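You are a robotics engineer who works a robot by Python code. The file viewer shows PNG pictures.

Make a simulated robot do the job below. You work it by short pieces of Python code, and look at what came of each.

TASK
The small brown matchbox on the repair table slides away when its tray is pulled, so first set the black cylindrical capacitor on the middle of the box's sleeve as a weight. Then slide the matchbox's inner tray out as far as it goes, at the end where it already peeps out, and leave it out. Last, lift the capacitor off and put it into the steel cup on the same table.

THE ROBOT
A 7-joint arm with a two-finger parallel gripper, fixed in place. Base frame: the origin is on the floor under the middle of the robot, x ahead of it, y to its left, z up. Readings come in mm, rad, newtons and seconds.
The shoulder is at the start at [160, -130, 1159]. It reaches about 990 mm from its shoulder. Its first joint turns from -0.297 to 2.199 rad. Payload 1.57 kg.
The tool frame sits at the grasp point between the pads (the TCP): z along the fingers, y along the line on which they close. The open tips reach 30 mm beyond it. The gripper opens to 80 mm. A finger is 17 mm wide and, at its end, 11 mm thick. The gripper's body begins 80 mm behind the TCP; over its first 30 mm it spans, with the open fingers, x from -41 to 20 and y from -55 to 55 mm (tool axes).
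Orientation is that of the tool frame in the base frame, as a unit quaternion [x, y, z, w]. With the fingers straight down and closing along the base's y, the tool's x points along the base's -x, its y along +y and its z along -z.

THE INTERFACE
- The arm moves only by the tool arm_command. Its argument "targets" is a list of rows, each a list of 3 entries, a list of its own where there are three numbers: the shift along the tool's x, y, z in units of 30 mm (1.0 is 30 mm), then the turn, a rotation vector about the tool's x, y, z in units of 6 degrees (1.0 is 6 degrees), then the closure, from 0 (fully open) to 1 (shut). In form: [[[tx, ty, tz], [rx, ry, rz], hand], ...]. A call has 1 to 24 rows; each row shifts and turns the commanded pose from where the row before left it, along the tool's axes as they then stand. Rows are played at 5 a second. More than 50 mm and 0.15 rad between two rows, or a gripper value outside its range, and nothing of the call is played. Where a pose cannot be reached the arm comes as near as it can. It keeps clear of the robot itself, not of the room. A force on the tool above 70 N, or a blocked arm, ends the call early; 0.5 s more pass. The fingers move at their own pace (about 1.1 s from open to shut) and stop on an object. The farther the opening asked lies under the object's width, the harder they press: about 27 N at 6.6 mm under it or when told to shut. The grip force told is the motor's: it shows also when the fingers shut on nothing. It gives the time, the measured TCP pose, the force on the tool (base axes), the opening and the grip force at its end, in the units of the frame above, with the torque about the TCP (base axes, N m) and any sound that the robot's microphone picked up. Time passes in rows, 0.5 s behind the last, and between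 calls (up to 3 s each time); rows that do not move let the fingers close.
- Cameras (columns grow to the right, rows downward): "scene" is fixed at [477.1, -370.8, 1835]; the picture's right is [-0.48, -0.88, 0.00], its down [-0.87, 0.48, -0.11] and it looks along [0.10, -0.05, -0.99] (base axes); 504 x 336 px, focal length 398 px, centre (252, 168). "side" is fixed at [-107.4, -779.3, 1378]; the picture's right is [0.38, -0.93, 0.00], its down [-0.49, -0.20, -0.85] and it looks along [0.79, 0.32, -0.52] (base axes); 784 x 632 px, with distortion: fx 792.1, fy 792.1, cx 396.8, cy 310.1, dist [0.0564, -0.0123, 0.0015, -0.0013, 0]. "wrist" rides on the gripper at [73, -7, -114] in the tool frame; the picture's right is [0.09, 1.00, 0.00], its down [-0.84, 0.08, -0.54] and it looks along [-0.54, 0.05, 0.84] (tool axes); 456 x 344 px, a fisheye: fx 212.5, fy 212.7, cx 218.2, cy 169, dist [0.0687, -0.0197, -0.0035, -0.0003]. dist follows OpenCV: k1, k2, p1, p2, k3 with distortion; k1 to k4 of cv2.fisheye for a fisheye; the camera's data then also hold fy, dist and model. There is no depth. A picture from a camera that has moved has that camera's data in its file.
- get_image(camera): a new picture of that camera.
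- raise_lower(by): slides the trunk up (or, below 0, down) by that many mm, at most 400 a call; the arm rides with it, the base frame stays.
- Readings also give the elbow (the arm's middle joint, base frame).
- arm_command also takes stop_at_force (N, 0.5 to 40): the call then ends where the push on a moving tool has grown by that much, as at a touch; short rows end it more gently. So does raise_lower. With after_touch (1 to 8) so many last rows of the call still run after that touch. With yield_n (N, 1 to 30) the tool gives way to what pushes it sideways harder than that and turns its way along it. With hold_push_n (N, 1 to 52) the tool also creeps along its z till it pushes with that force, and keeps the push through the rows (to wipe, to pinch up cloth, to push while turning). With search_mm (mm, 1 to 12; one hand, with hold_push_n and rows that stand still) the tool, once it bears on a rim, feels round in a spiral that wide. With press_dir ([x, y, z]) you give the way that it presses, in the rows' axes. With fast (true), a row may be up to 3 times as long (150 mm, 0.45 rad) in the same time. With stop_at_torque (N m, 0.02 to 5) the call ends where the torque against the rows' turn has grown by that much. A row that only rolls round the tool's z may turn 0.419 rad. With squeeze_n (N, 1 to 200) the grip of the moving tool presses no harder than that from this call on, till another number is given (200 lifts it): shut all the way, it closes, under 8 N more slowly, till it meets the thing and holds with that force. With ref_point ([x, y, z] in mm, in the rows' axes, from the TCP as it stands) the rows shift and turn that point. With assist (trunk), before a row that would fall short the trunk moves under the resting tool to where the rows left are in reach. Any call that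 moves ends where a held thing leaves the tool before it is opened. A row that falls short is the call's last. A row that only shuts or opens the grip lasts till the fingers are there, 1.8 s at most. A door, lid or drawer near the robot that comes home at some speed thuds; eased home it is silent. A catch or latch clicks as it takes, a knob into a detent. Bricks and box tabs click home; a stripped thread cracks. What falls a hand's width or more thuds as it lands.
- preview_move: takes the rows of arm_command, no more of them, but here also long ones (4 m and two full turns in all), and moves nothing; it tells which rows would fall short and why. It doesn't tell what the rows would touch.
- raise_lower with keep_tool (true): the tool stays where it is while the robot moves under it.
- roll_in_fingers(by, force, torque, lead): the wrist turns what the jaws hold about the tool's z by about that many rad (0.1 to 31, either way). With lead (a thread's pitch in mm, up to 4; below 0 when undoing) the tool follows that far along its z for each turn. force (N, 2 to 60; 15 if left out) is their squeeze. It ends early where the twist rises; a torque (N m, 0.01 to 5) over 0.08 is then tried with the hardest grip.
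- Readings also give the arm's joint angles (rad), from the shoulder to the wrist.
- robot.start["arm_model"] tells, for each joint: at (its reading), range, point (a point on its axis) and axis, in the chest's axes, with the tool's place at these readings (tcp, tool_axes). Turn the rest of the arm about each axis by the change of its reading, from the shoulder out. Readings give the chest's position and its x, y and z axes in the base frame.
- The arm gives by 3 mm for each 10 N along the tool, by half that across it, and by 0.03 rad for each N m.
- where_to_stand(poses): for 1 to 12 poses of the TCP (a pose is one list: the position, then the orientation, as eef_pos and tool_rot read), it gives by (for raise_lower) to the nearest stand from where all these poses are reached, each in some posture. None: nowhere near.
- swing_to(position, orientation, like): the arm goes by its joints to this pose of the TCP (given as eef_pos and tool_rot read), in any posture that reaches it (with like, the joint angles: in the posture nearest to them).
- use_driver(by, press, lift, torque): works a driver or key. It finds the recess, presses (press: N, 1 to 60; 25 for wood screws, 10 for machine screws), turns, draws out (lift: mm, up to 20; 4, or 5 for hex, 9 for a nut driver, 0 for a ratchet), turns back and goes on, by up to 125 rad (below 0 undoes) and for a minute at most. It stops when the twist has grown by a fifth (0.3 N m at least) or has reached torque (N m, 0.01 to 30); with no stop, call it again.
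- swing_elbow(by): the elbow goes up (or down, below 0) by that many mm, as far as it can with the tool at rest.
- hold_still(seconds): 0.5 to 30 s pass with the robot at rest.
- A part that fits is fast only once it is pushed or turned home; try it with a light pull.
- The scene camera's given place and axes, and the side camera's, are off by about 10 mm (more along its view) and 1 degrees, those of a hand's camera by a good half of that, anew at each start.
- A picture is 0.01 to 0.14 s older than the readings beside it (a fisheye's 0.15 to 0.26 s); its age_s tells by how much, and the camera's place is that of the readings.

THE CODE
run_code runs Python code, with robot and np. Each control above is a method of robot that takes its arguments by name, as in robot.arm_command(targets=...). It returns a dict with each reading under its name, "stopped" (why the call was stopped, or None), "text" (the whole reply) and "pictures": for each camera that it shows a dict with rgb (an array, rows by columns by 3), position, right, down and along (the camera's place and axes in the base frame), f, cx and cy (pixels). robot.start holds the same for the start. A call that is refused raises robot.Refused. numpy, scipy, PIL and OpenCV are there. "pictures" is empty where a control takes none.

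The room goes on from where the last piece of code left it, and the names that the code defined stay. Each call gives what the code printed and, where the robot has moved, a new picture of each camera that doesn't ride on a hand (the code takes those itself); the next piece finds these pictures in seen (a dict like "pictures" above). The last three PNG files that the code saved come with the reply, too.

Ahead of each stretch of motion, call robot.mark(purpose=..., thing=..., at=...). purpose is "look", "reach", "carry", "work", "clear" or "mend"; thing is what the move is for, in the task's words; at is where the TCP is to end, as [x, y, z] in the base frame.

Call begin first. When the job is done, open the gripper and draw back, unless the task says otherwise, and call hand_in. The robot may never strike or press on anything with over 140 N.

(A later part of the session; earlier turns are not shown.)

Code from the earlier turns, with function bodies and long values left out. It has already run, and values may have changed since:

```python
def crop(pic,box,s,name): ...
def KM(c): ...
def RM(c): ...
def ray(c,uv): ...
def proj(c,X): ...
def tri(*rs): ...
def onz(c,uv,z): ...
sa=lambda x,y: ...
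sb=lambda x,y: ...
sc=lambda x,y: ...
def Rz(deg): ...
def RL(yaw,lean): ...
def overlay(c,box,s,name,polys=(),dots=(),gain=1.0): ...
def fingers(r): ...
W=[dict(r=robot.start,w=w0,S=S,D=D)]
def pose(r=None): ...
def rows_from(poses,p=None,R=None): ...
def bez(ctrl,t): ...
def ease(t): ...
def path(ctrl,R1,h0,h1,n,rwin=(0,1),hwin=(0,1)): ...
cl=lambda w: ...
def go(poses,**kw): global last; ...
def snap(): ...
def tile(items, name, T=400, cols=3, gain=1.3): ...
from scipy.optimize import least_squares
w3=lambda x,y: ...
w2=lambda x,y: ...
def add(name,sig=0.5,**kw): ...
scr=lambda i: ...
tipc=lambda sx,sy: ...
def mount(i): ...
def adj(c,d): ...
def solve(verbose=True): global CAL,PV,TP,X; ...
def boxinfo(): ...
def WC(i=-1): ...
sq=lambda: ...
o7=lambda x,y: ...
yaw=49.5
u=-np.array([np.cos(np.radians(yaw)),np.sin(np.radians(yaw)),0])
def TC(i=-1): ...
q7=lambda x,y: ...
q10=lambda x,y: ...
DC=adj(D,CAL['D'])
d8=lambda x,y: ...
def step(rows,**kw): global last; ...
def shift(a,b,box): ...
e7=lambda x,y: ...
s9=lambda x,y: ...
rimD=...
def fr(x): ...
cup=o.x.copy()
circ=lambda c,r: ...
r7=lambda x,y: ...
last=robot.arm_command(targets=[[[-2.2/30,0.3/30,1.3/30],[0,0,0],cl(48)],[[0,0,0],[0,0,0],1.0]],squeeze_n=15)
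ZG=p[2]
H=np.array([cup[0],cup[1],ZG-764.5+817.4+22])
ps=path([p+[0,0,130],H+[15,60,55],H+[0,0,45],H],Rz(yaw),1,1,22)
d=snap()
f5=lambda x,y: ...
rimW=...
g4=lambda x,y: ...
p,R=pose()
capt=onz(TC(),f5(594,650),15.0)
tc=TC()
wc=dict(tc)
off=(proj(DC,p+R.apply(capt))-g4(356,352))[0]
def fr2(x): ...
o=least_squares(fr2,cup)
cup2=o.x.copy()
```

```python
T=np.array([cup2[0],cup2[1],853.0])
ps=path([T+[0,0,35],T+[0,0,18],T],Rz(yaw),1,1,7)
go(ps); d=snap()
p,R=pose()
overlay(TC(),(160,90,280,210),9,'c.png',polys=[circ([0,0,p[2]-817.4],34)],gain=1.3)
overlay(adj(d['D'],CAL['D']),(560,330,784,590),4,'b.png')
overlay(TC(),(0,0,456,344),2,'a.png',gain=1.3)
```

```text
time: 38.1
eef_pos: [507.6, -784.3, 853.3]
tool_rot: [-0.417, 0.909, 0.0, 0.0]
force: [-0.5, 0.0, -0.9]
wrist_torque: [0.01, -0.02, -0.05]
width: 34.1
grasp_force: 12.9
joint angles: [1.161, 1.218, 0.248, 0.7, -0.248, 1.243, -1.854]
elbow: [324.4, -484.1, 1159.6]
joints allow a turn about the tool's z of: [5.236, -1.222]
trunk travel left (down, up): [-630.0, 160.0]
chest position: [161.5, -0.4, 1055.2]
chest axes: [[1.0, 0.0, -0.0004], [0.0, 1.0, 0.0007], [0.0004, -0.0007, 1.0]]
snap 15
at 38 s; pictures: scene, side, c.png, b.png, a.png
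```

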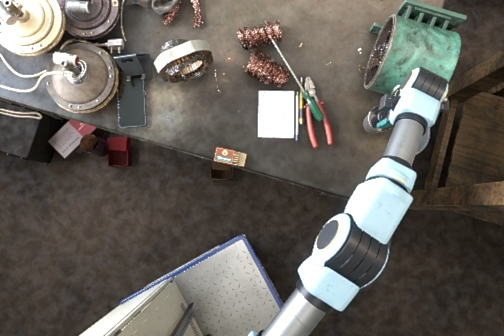

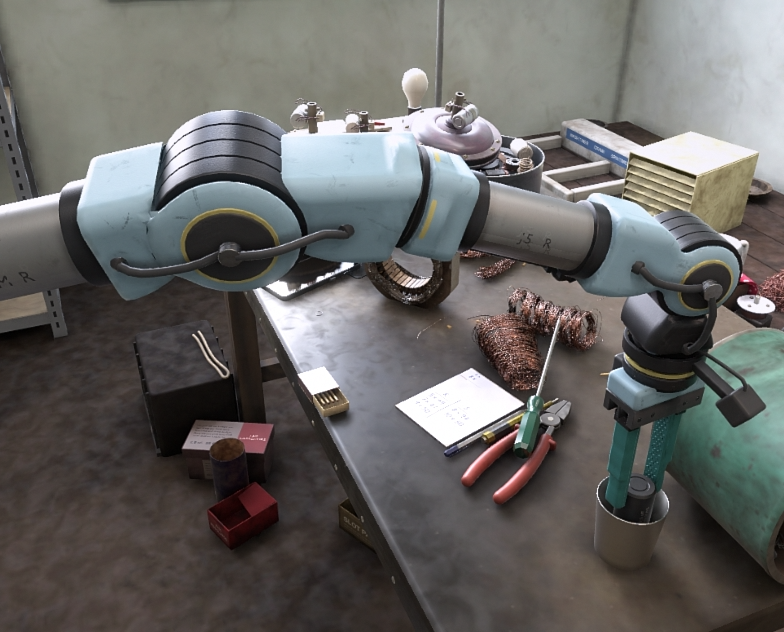

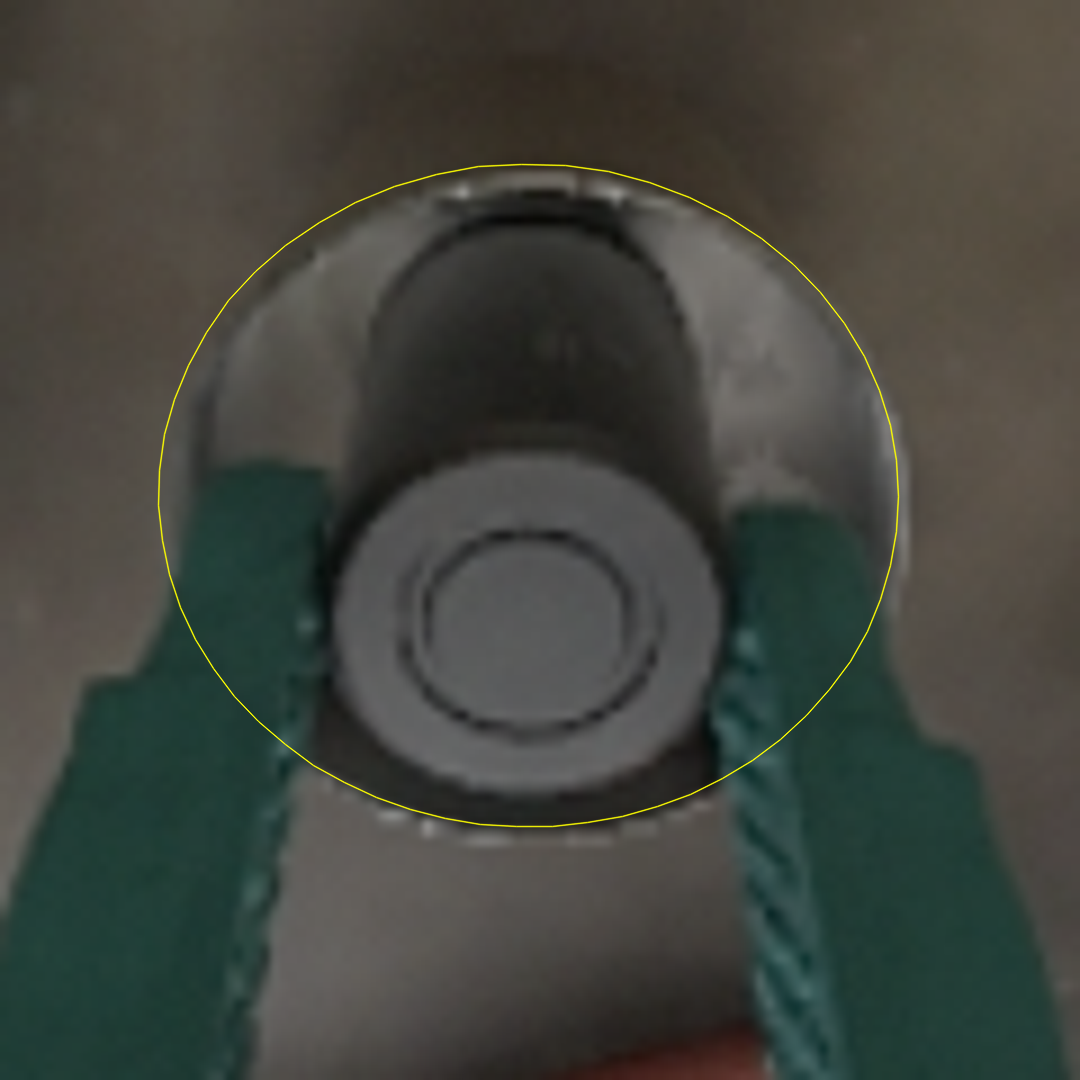

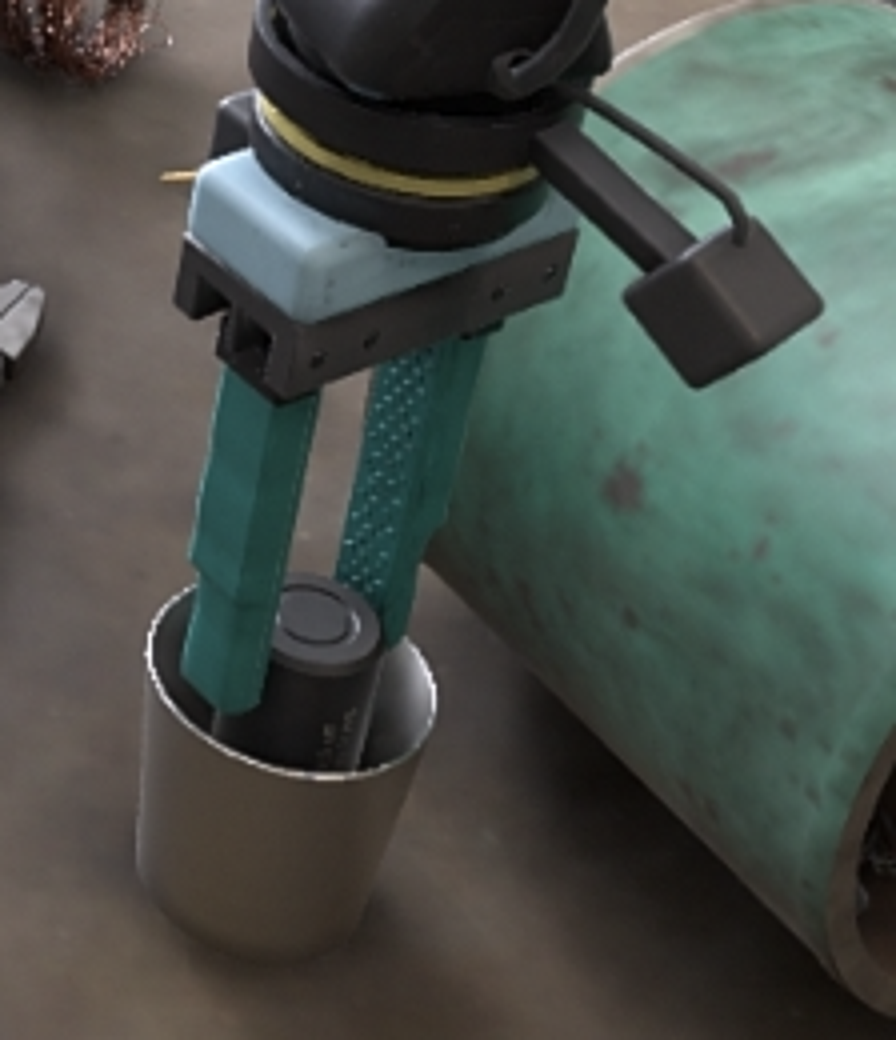

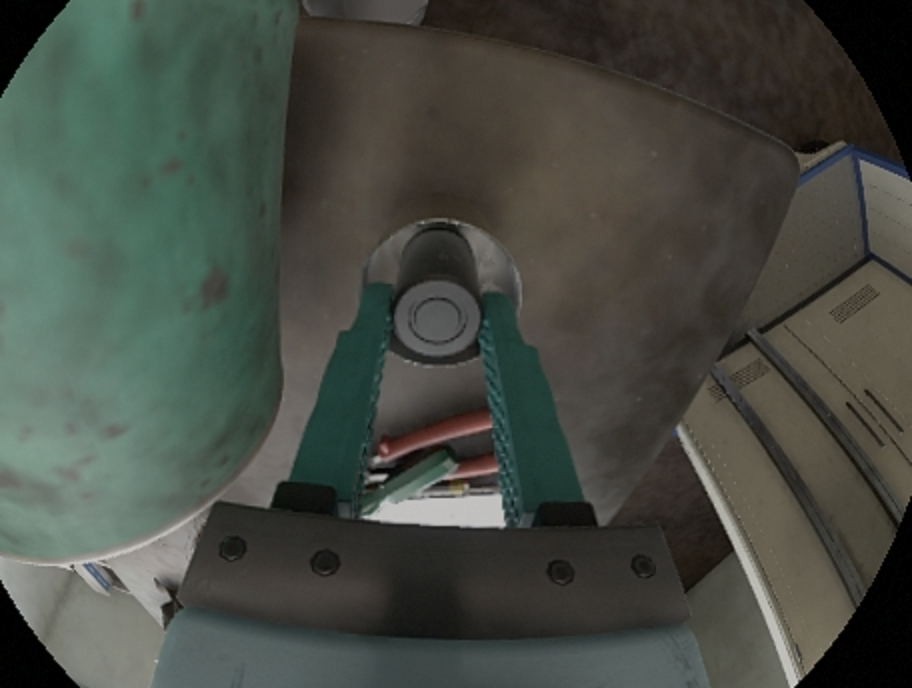

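```python
h9=lambda x,y:(160+x/9-.5,90+y/9-.5)
Q=np.array([onz(TC(),h9(*a),p[2]-817.4)[:2] for a in [(184,450),(222,350),(312,256),(460,190),(540,183),(617,193),(690,214),(800,290),(880,405),(903,510),(892,600),(700,812),(640,832),(485,840),(430,828),(388,816)]])
o=least_squares(lambda x:np.linalg.norm(Q-x[:2],axis=1)-x[2],[0,0,34]);print(o.x,o.fun.round(1))
dx,dy=np.clip(o.x[:2],-2.5,2.5)
rows=[(dx*.7,dy*.7,2),(dx*.3,dy*.3,4)]+[(0,0,s) for s in (5,5,5,4,2.5,1.5,1.2,1.2,1.2,1.2,1.2,1.2)]
last=robot.arm_command(targets=[[[a/30,b/30,c/30],[0,0,0],1.0] for a,b,c in rows],stop_at_force=2.5); print(last['text']); d=snap()
p,R=pose()
overlay(TC(),(150,100,290,230),8,'c.png',polys=[circ([0,0,p[2]-817.4],33.7)],gain=1.3)
overlay(adj(d['D'],CAL['D']),(560,330,784,590),4,'b.png',polys=[circ(cup,cup[3])])
```

```text
[-1.99   1.062 34.002] [-0.6 -0.1  0.   0.4  0.4  0.2  0.2 -0.3 -0.3 -0.2 -0.1  0.3  0.2  0.
 -0.1  0.1]
time: 39.2
eef_pos: [509.2, -782.0, 849.6]
tool_rot: [-0.417, 0.909, 0.0, 0.0]
force: [-0.3, 1.0, -1.3]
wrist_torque: [0.0, 0.0, -0.03]
width: 34.1
grasp_force: 13.0
joint angles: [1.159, 1.216, 0.246, 0.714, -0.248, 1.23, -1.848]
elbow: [323.2, -482.2, 1161.5]
joints allow a turn about the tool's z of: [5.236, -1.222]
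trunk travel left (down, up): [-630.0, 160.0]
chest position: [161.5, -0.5, 1055.1]
chest axes: [[1.0, 0.0, -0.0005], [0.0, 1.0, 0.0007], [0.0005, -0.0007, 1.0]]
stopped in row 3: the force on the tool changed by as much as was asked; the commanded pose now lies on the row's line, as far along as the tool got
snap 16
at 39 s; pictures: scene, side, c.png, b.png
```

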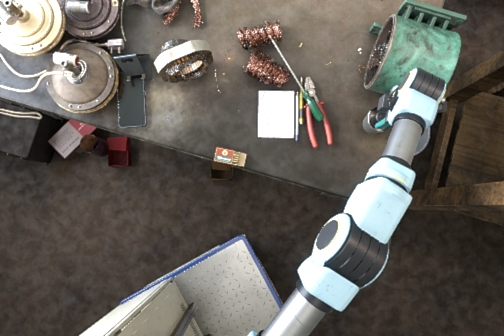

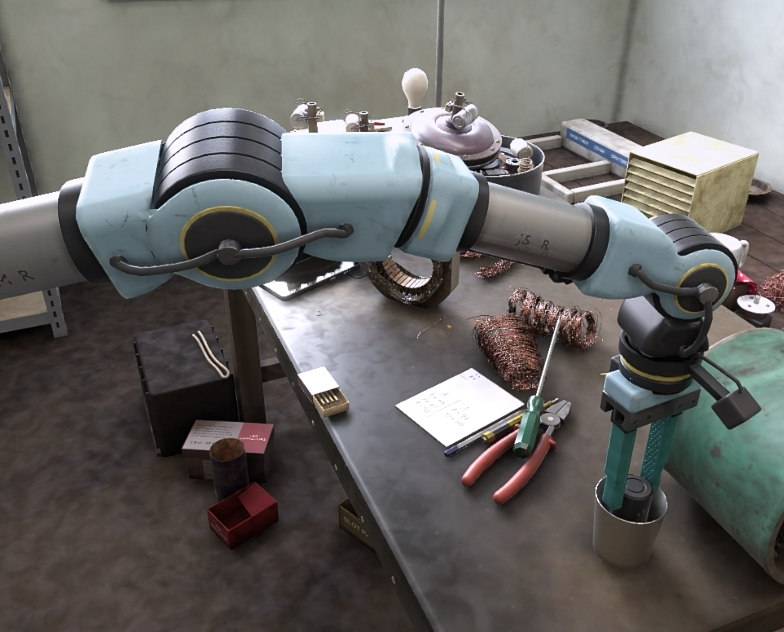

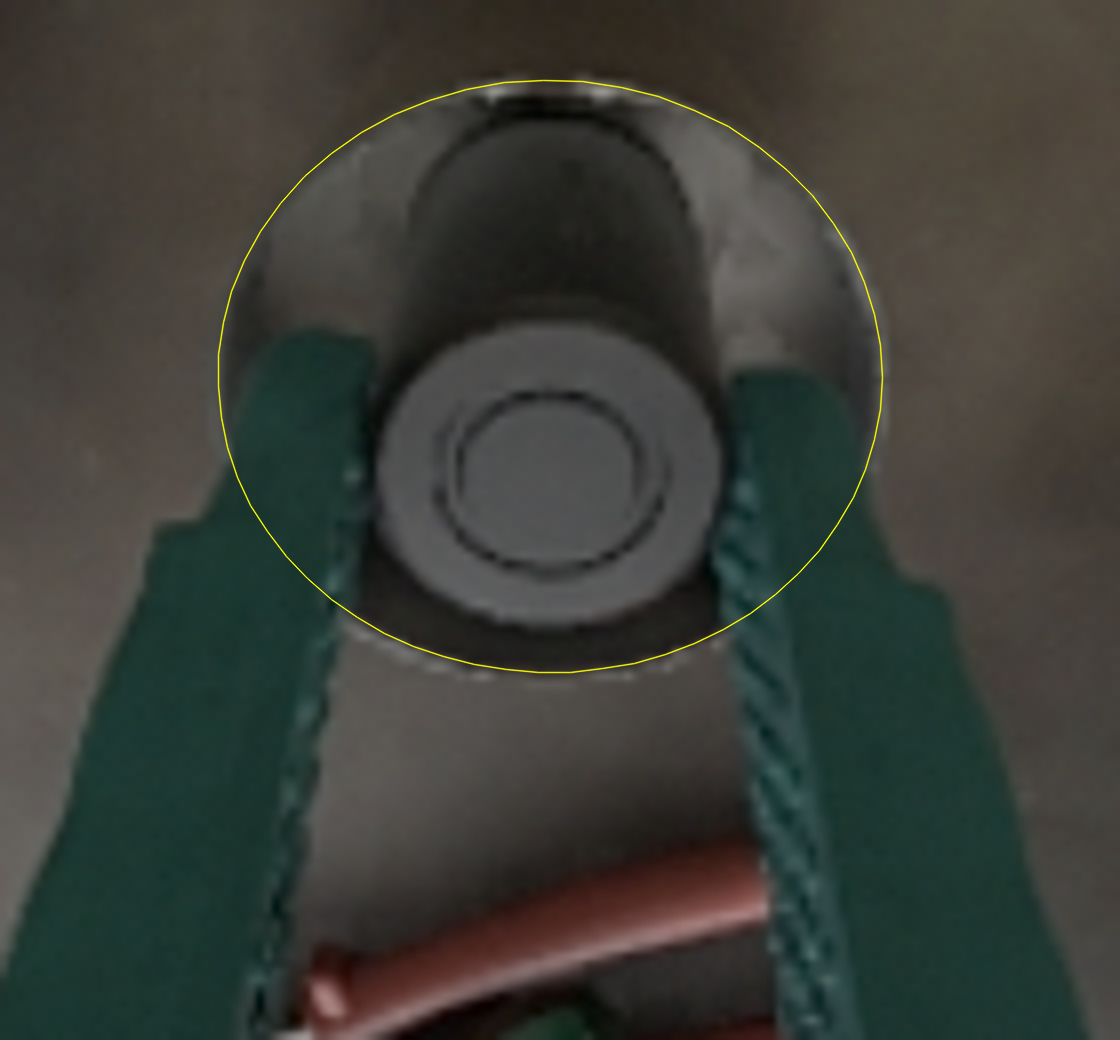

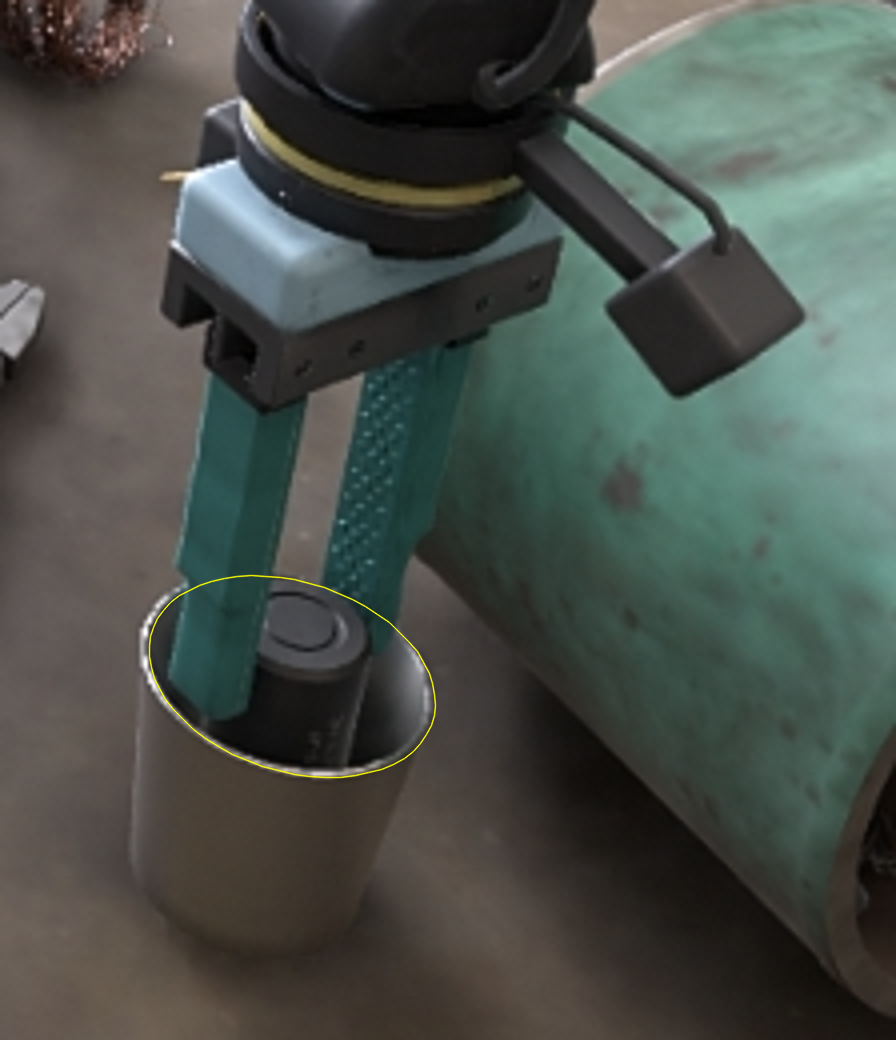

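```python
for i in (14,15,16):
    print(i,shift(W[13]['D'],W[i]['D'],(590,530,665,575)),shift(W[15]['D'],W[i]['D'],(592,485,606,515)),shift(W[15]['D'],W[i]['D'],(655,498,673,525)))
ba=tile([(W[15]['w'],(218,148),50),(W[16]['w'],(218,148),50),(W[15]['D'],(632,500),45),(W[16]['D'],(632,500),45)],'a.png',T=700,cols=2,gain=1.7)
bb=tile([(W[13]['S'],(380,119),25),(W[15]['S'],(380,119),25),(W[16]['S'],(380,119),25)],'b.png',T=450,cols=3,gain=1.3)
```

```text
14 (array([0., 0.]), 0.9925589561462402) (array([0., 0.]), 0.9235415458679199) (array([-0.125,  0.125]), 0.9015023112297058)
15 (array([0.   , 0.125]), 0.9923799633979797) (array([0., 0.]), 0.9988291263580322) (array([0., 0.]), 0.9993969798088074)
16 (array([-1.25, -0.75]), 0.9873812794685364) (array([-1.5  , -0.875]), 0.9015228152275085) (array([-1.75 , -0.625]), 0.9336374402046204)
at 39 s; pictures: a.png, b.png
```

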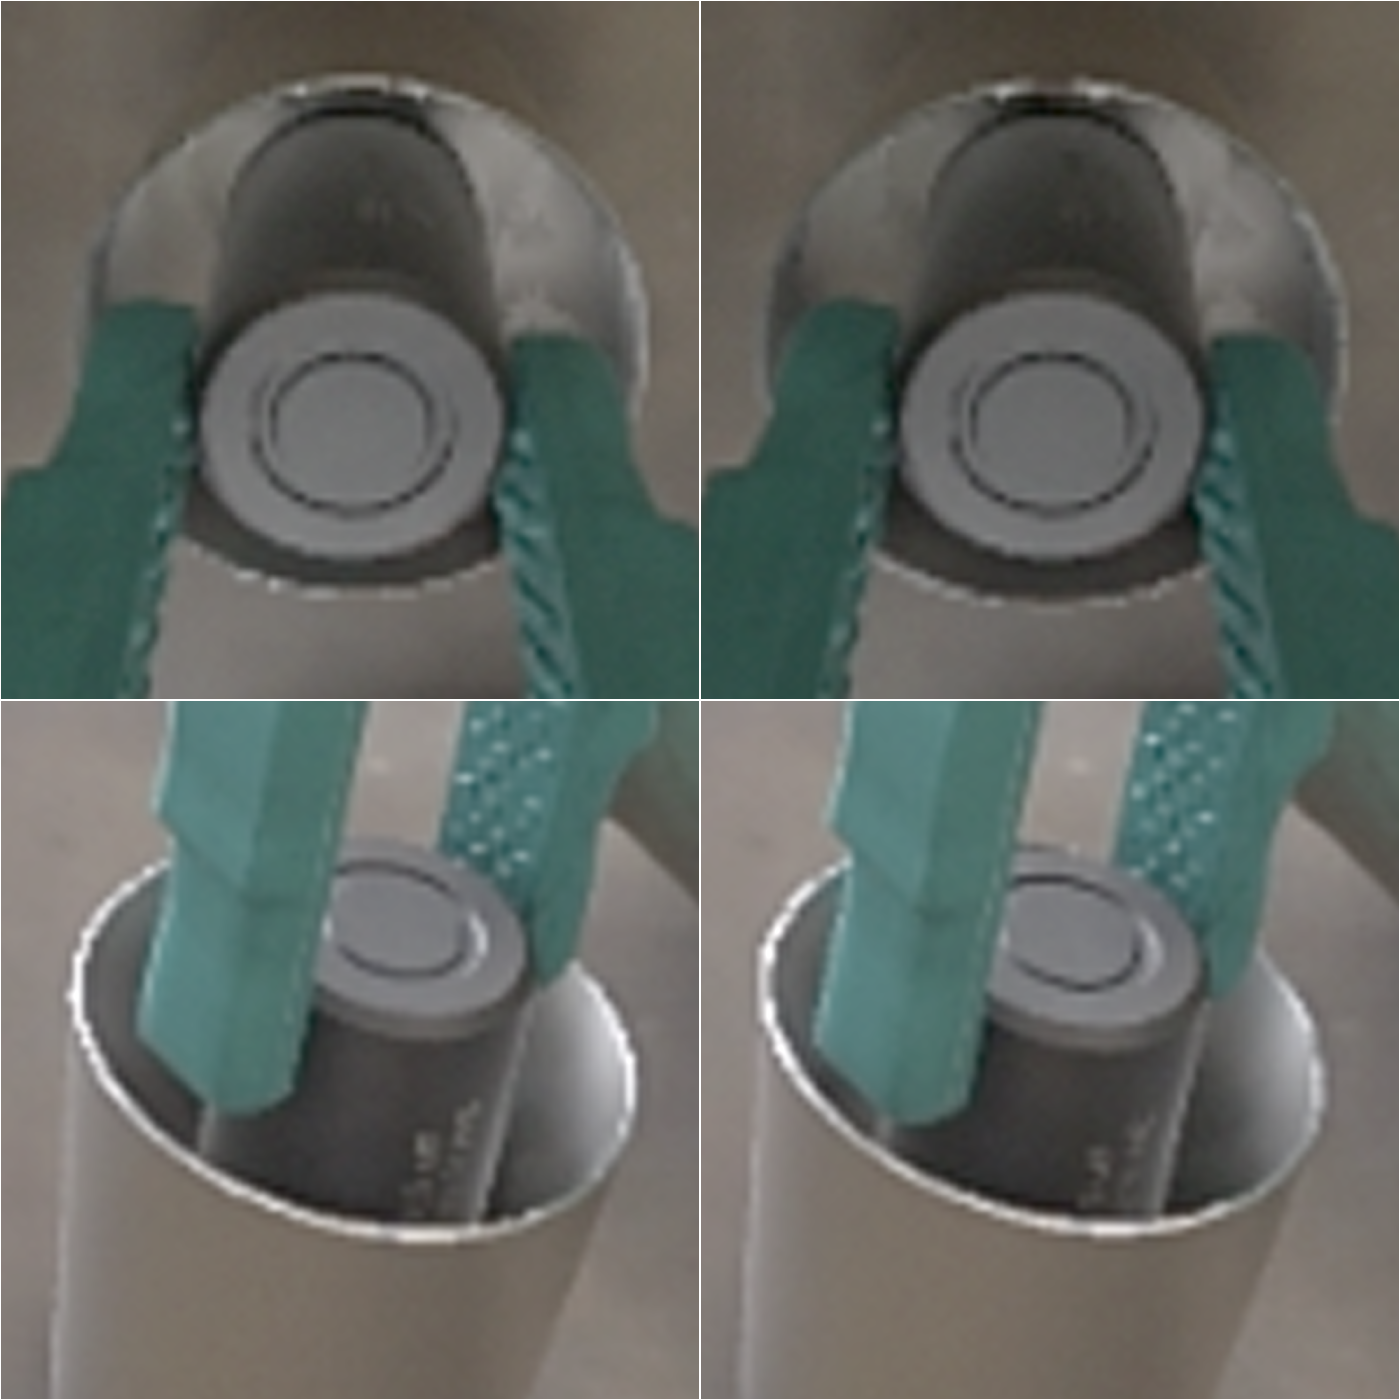

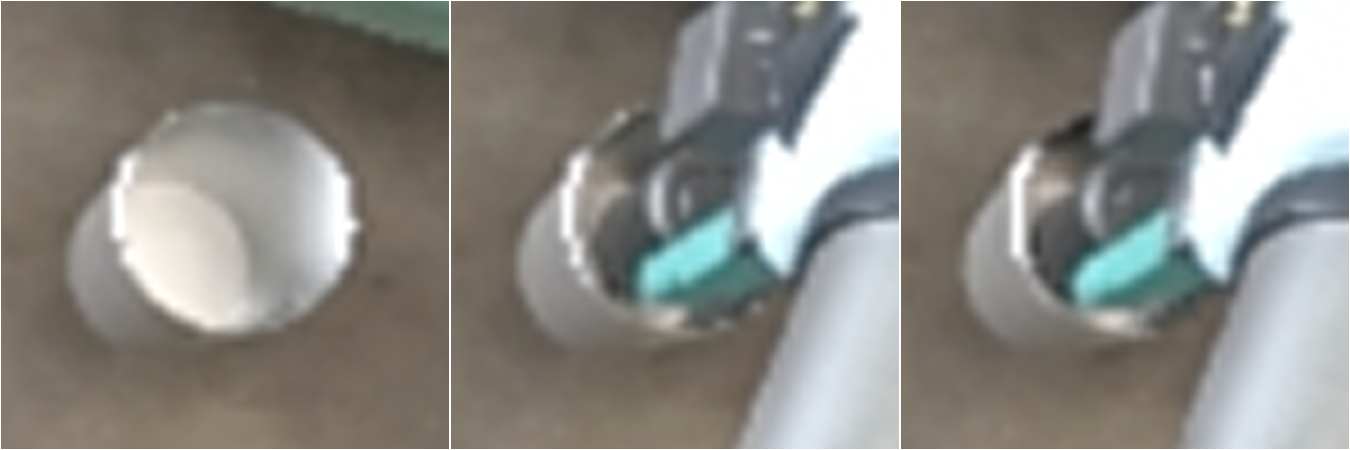

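```python
p,R=pose()
robot.mark(purpose='carry',thing='black cylindrical capacitor',at=list(p))
last=robot.arm_command(targets=[[[0,0,0],[0,0,0],1.0]]*6,squeeze_n=1); print(last['text']); d=snap()
ba=tile([(W[16]['w'],(218,148),50),(W[-1]['w'],(218,148),50),(W[16]['D'],(632,500),45),(W[-1]['D'],(632,500),45)],'a.png',T=500,cols=2,gain=1.7)
```

```text
time: 40.6
eef_pos: [508.9, -782.3, 850.8]
tool_rot: [-0.417, 0.909, -0.002, 0.001]
force: [-0.5, 0.4, -0.9]
mean force: [0.23, 0.09, -0.82]
wrist_torque: [-0.02, -0.01, -0.01]
width: 34.8
grasp_force: 3.1
joint angles: [1.164, 1.21, 0.25, 0.728, -0.244, 1.218, -1.848]
elbow: [322.5, -487.5, 1161.6]
joints allow a turn about the tool's z of: [5.236, -1.222]
trunk travel left (down, up): [-630.0, 160.0]
chest position: [161.5, -0.4, 1055.1]
chest axes: [[1.0, 0.0, -0.0005], [0.0, 1.0, 0.0007], [0.0005, -0.0007, 1.0]]
snap 17
at 41 s; pictures: scene, side, a.png
```

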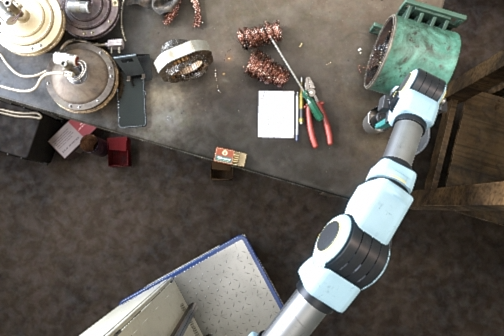

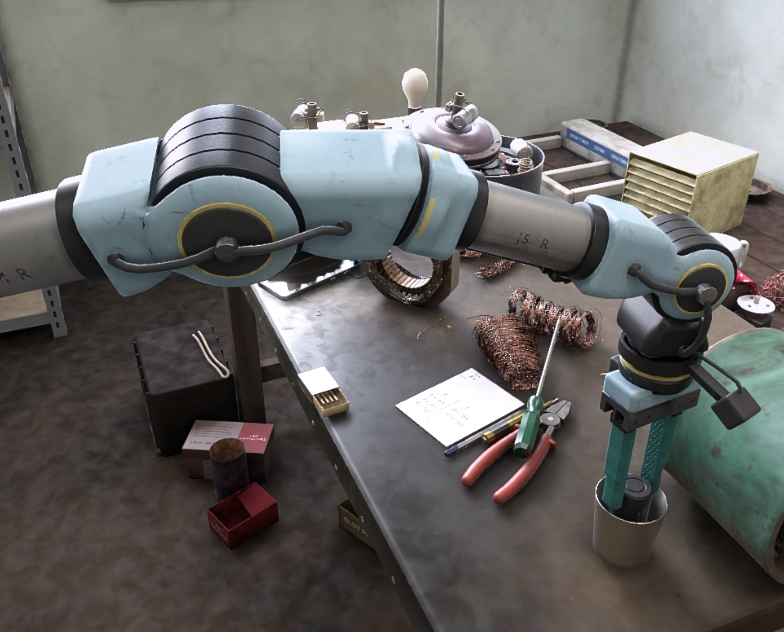

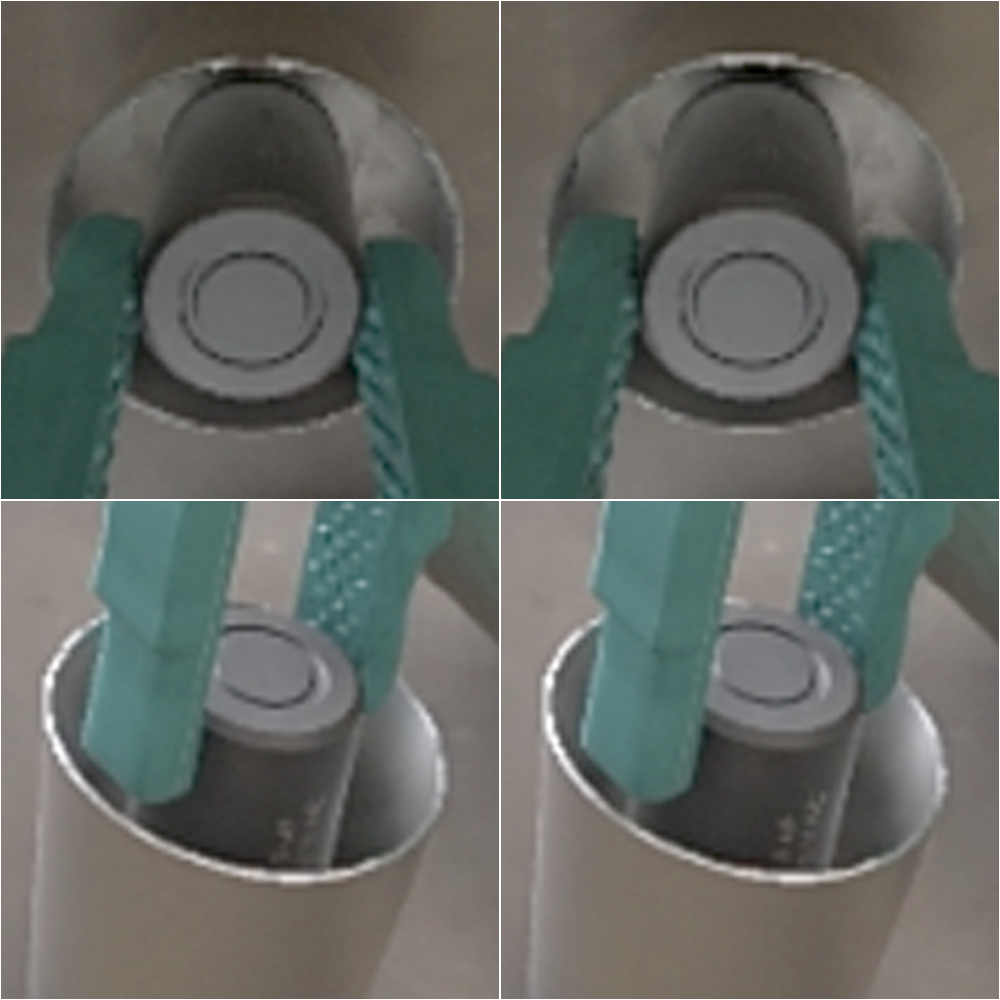

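```python
for i in (16,17):
    print(i,shift(W[13]['D'],W[i]['D'],(590,530,665,575)),shift(W[16]['D'],W[i]['D'],(590,485,602,515)),shift(W[16]['D'],W[i]['D'],(655,498,673,525)),'hand',shift(W[16]['D'],W[i]['D'],(608,460,655,500)))
ba=tile([(W[17]['w'],(218,125),28),(W[14]['w'],(220,115),38),(W[13]['D'],(632,500),42),(W[17]['D'],(632,500),42)],'a.png',T=600,cols=2,gain=2.0)
```

```text
16 (array([-1.25, -0.75]), 0.9873812794685364) (array([0., 0.]), 0.9982085227966309) (array([0., 0.]), 0.9996708035469055) hand (array([0., 0.]), 0.9995983242988586)
17 (array([-1.25, -0.75]), 0.9870577454566956) (array([0.   , 0.125]), 0.9825738668441772) (array([-0.125,  0.   ]), 0.9830491542816162) hand (array([ 0.   , -0.375]), 0.9486281275749207)
at 41 s; pictures: a.png
```

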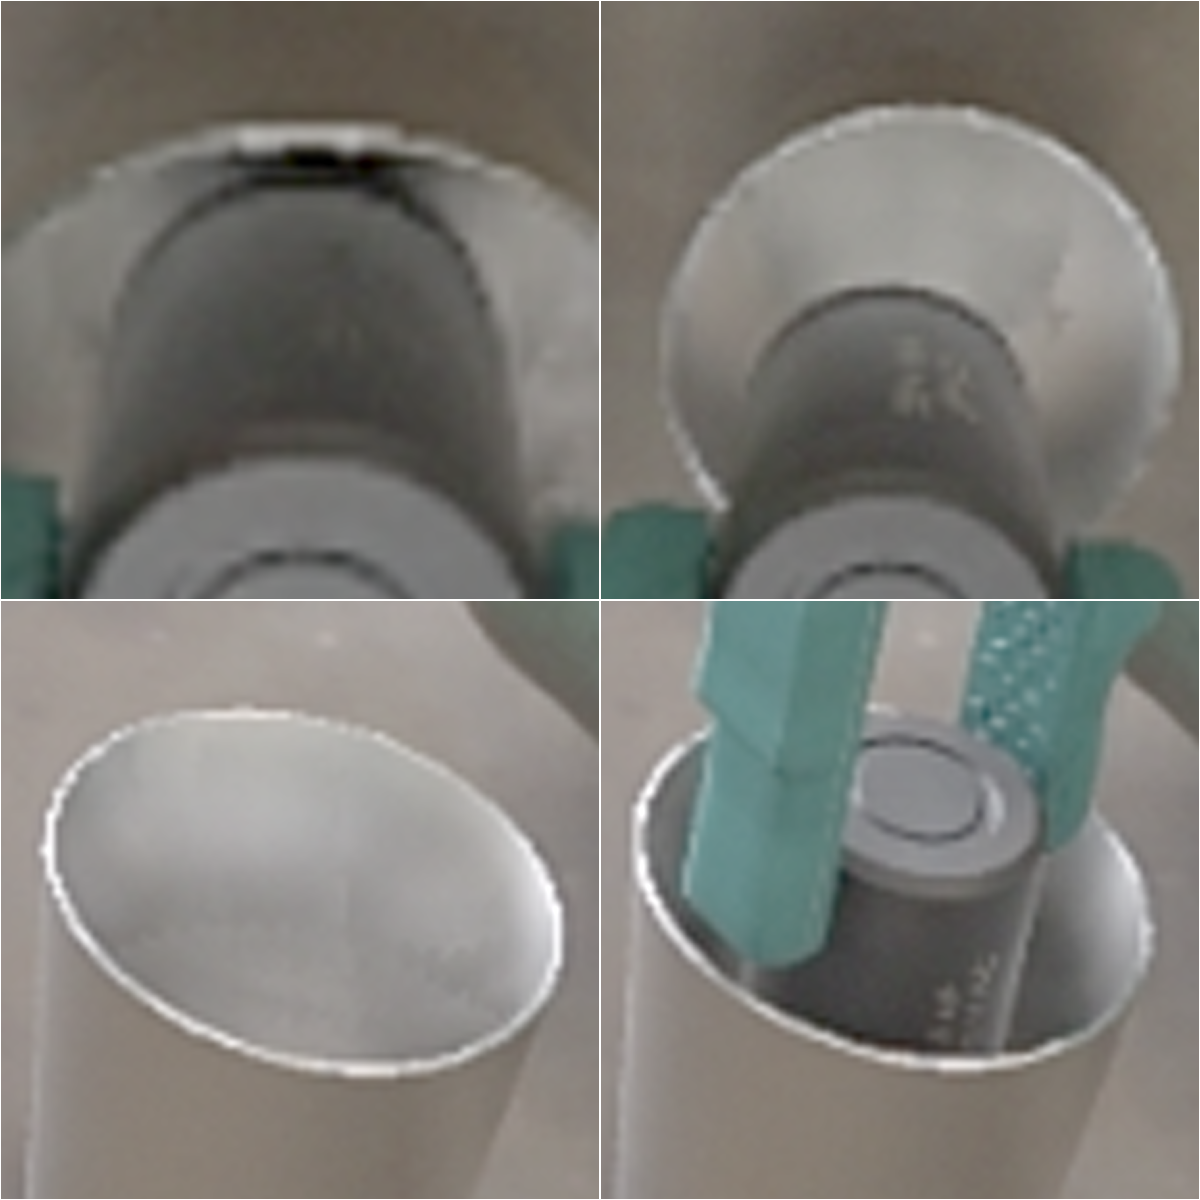

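```python
p,R=pose()
robot.mark(purpose='clear',thing='black cylindrical capacitor',at=list(p))
last=robot.arm_command(targets=[[[0,0,0],[0,0,0],cl(42)]]); print(last['text']); d=snap()
ba=tile([(W[17]['w'],(218,148),50),(W[-1]['w'],(218,148),50),(W[17]['D'],(632,520),55),(W[-1]['D'],(632,520),55)],'a.png',T=500,cols=2,gain=1.7)
```

```text
time: 41.2
eef_pos: [507.4, -781.0, 849.7]
tool_rot: [-0.417, 0.909, -0.002, 0.002]
force: [0.3, -0.3, -0.7]
mean force: [0.35, 0.27, 0.61]
wrist_torque: [0.01, -0.01, -0.02]
width: 41.7
grasp_force: 0.0
joint angles: [1.164, 1.206, 0.25, 0.733, -0.244, 1.218, -1.848]
elbow: [323.2, -484.7, 1162.6]
joints allow a turn about the tool's z of: [5.236, -1.222]
trunk travel left (down, up): [-630.0, 160.0]
chest position: [161.5, -0.4, 1055.2]
chest axes: [[1.0, 0.0, -0.0004], [0.0, 1.0, 0.0007], [0.0004, -0.0007, 1.0]]
snap 18
at 41 s; pictures: scene, side, a.png
```

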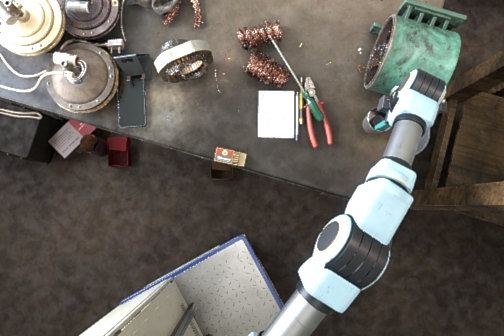

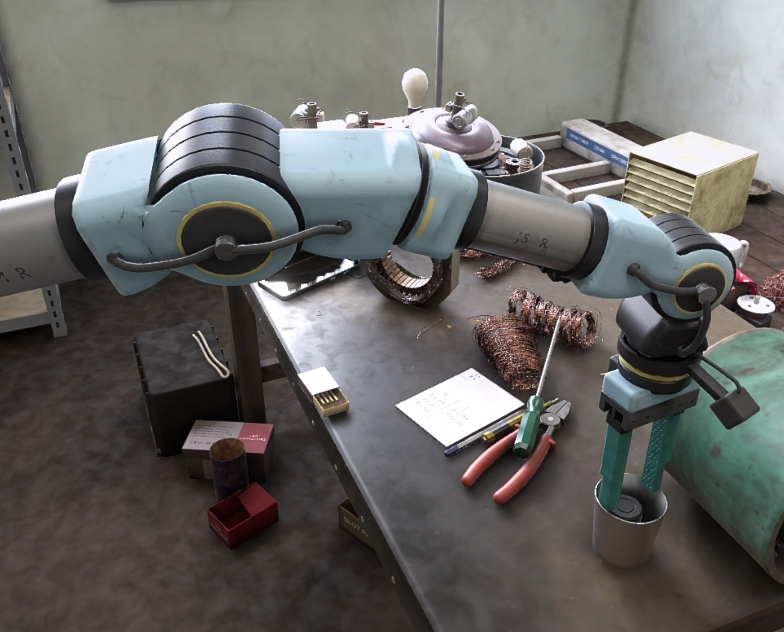

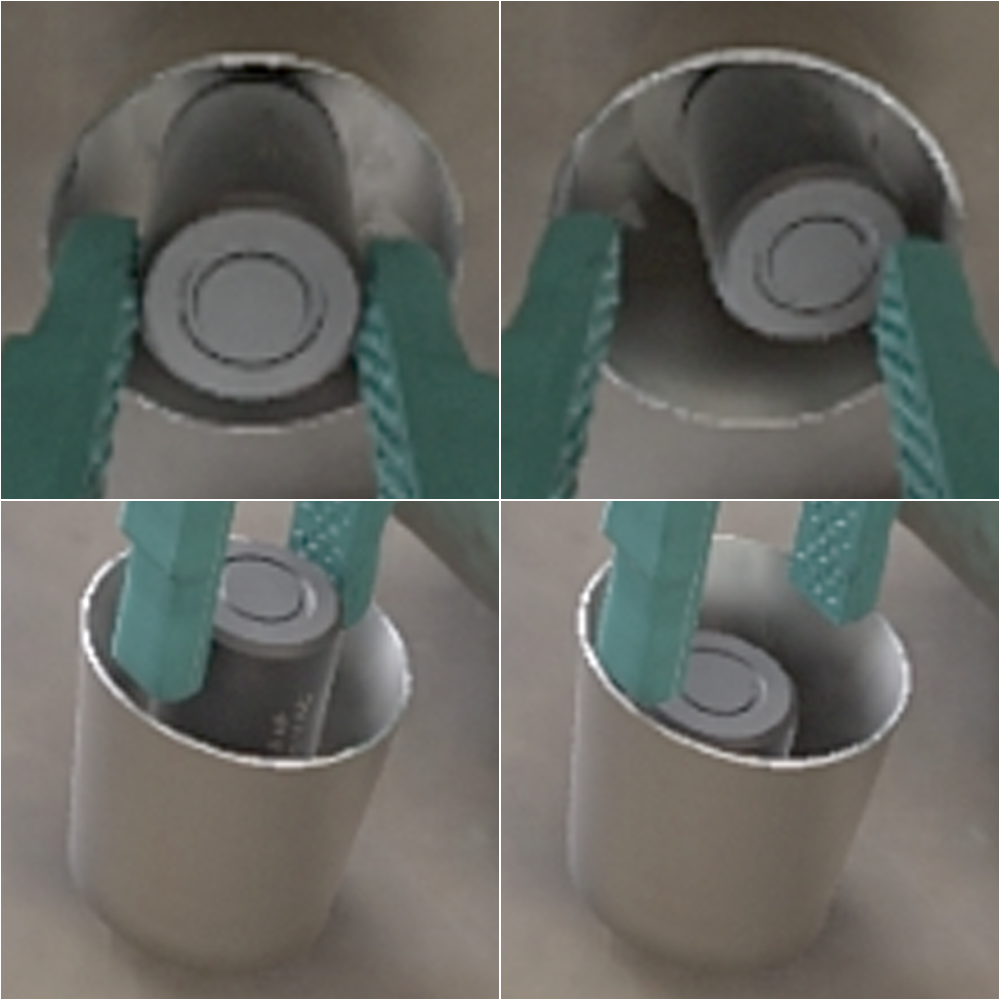

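```python
p,R=pose()
E=p+[-35,55,135]
robot.mark(purpose='clear',thing='steel cup',at=list(E))
ps=path([p+[0,0,70],p+[-5,8,110],E],Rz(yaw),cl(42),0,9,hwin=(0.4,0.9))
go(ps,squeeze_n=200); d=snap()
ba=tile([(d['S'],(380,119),25),(d['D'],(632,520),55),(d['w'],tuple(proj(WC(),[509,-782,800])[0]),45),(d['S'],(228,157),25),(d['D'],(323,390),35),(d['w'],(228,172),228)],'a.png',T=450,cols=3,gain=1.3)
print(shift(W[14]['D'],d['D'],(296,364,352,420)),shift(W[12]['D'],d['D'],(312,398,352,420)))
```

```text
time: 43.4
eef_pos: [472.7, -724.5, 983.5]
tool_rot: [-0.417, 0.909, 0.001, -0.003]
force: [0.0, 0.3, 0.2]
wrist_torque: [0.0, -0.01, 0.01]
width: 79.5
grasp_force: 0.1
joint angles: [1.216, 0.848, 0.267, 1.089, -0.218, 1.234, -1.824]
elbow: [280.8, -433.6, 1293.2]
joints allow a turn about the tool's z of: [5.411, -1.396]
trunk travel left (down, up): [-630.0, 160.0]
chest position: [161.4, -0.3, 1055.1]
chest axes: [[1.0, 0.0, -0.0004], [0.0, 1.0, 0.0005], [0.0004, -0.0005, 1.0]]
snap 19
(array([0., 0.]), 0.9998038411140442) (array([ 0.   , -0.125]), 0.925753116607666)
at 43 s; pictures: scene, side, a.png
```

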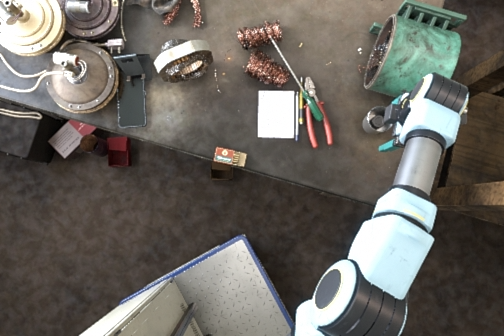

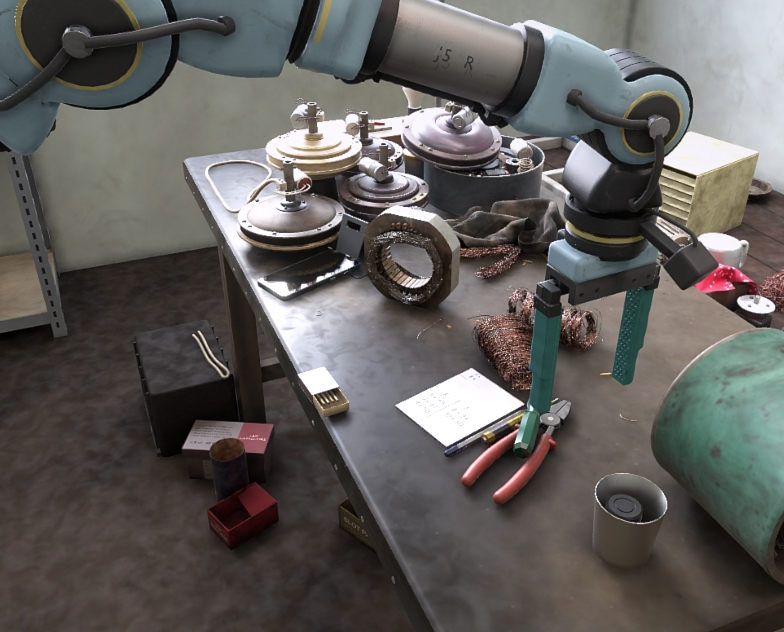

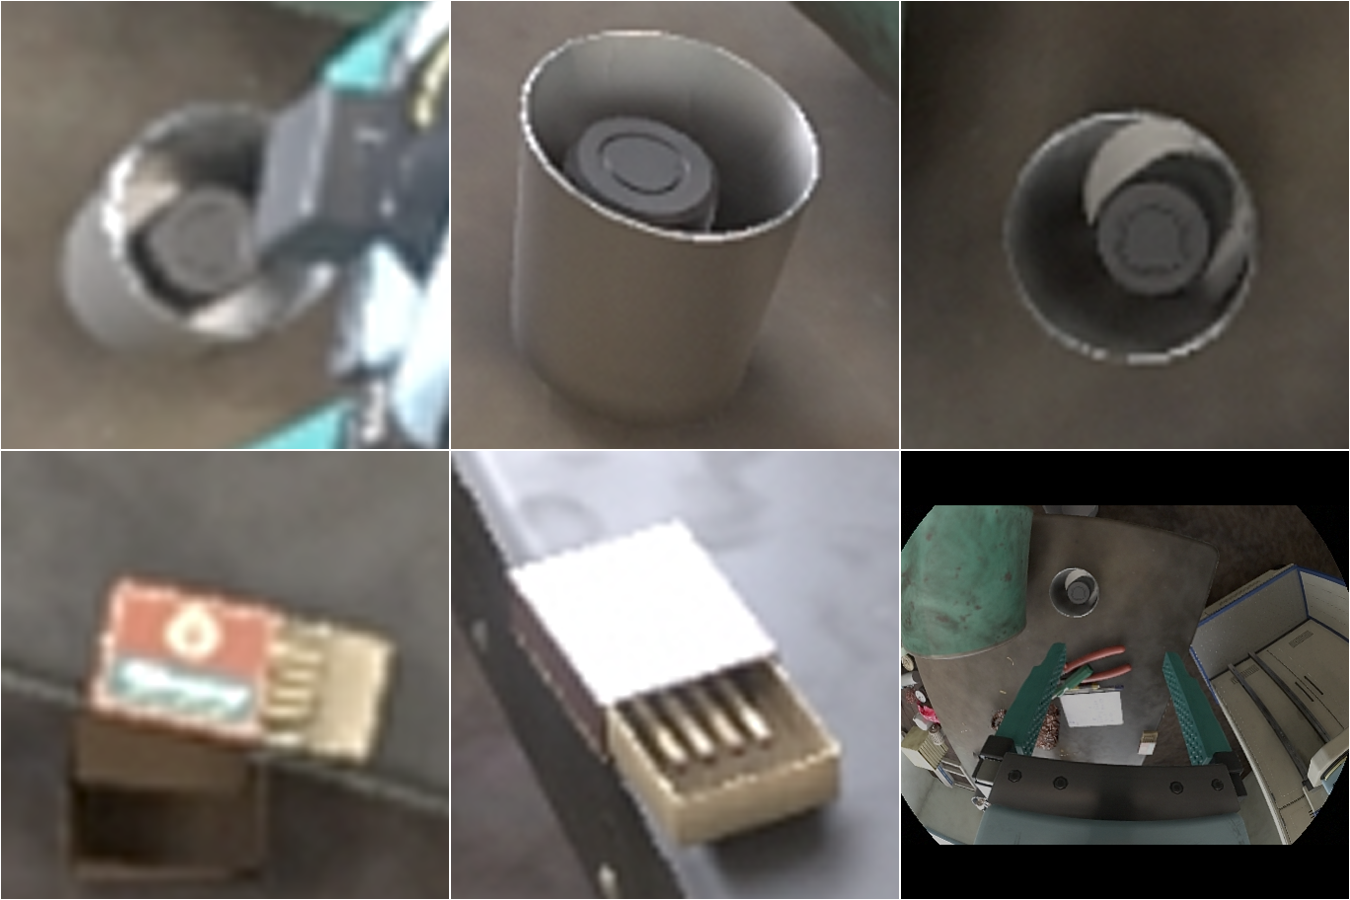

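Request:
hand_in()

```text
Handed in.
```

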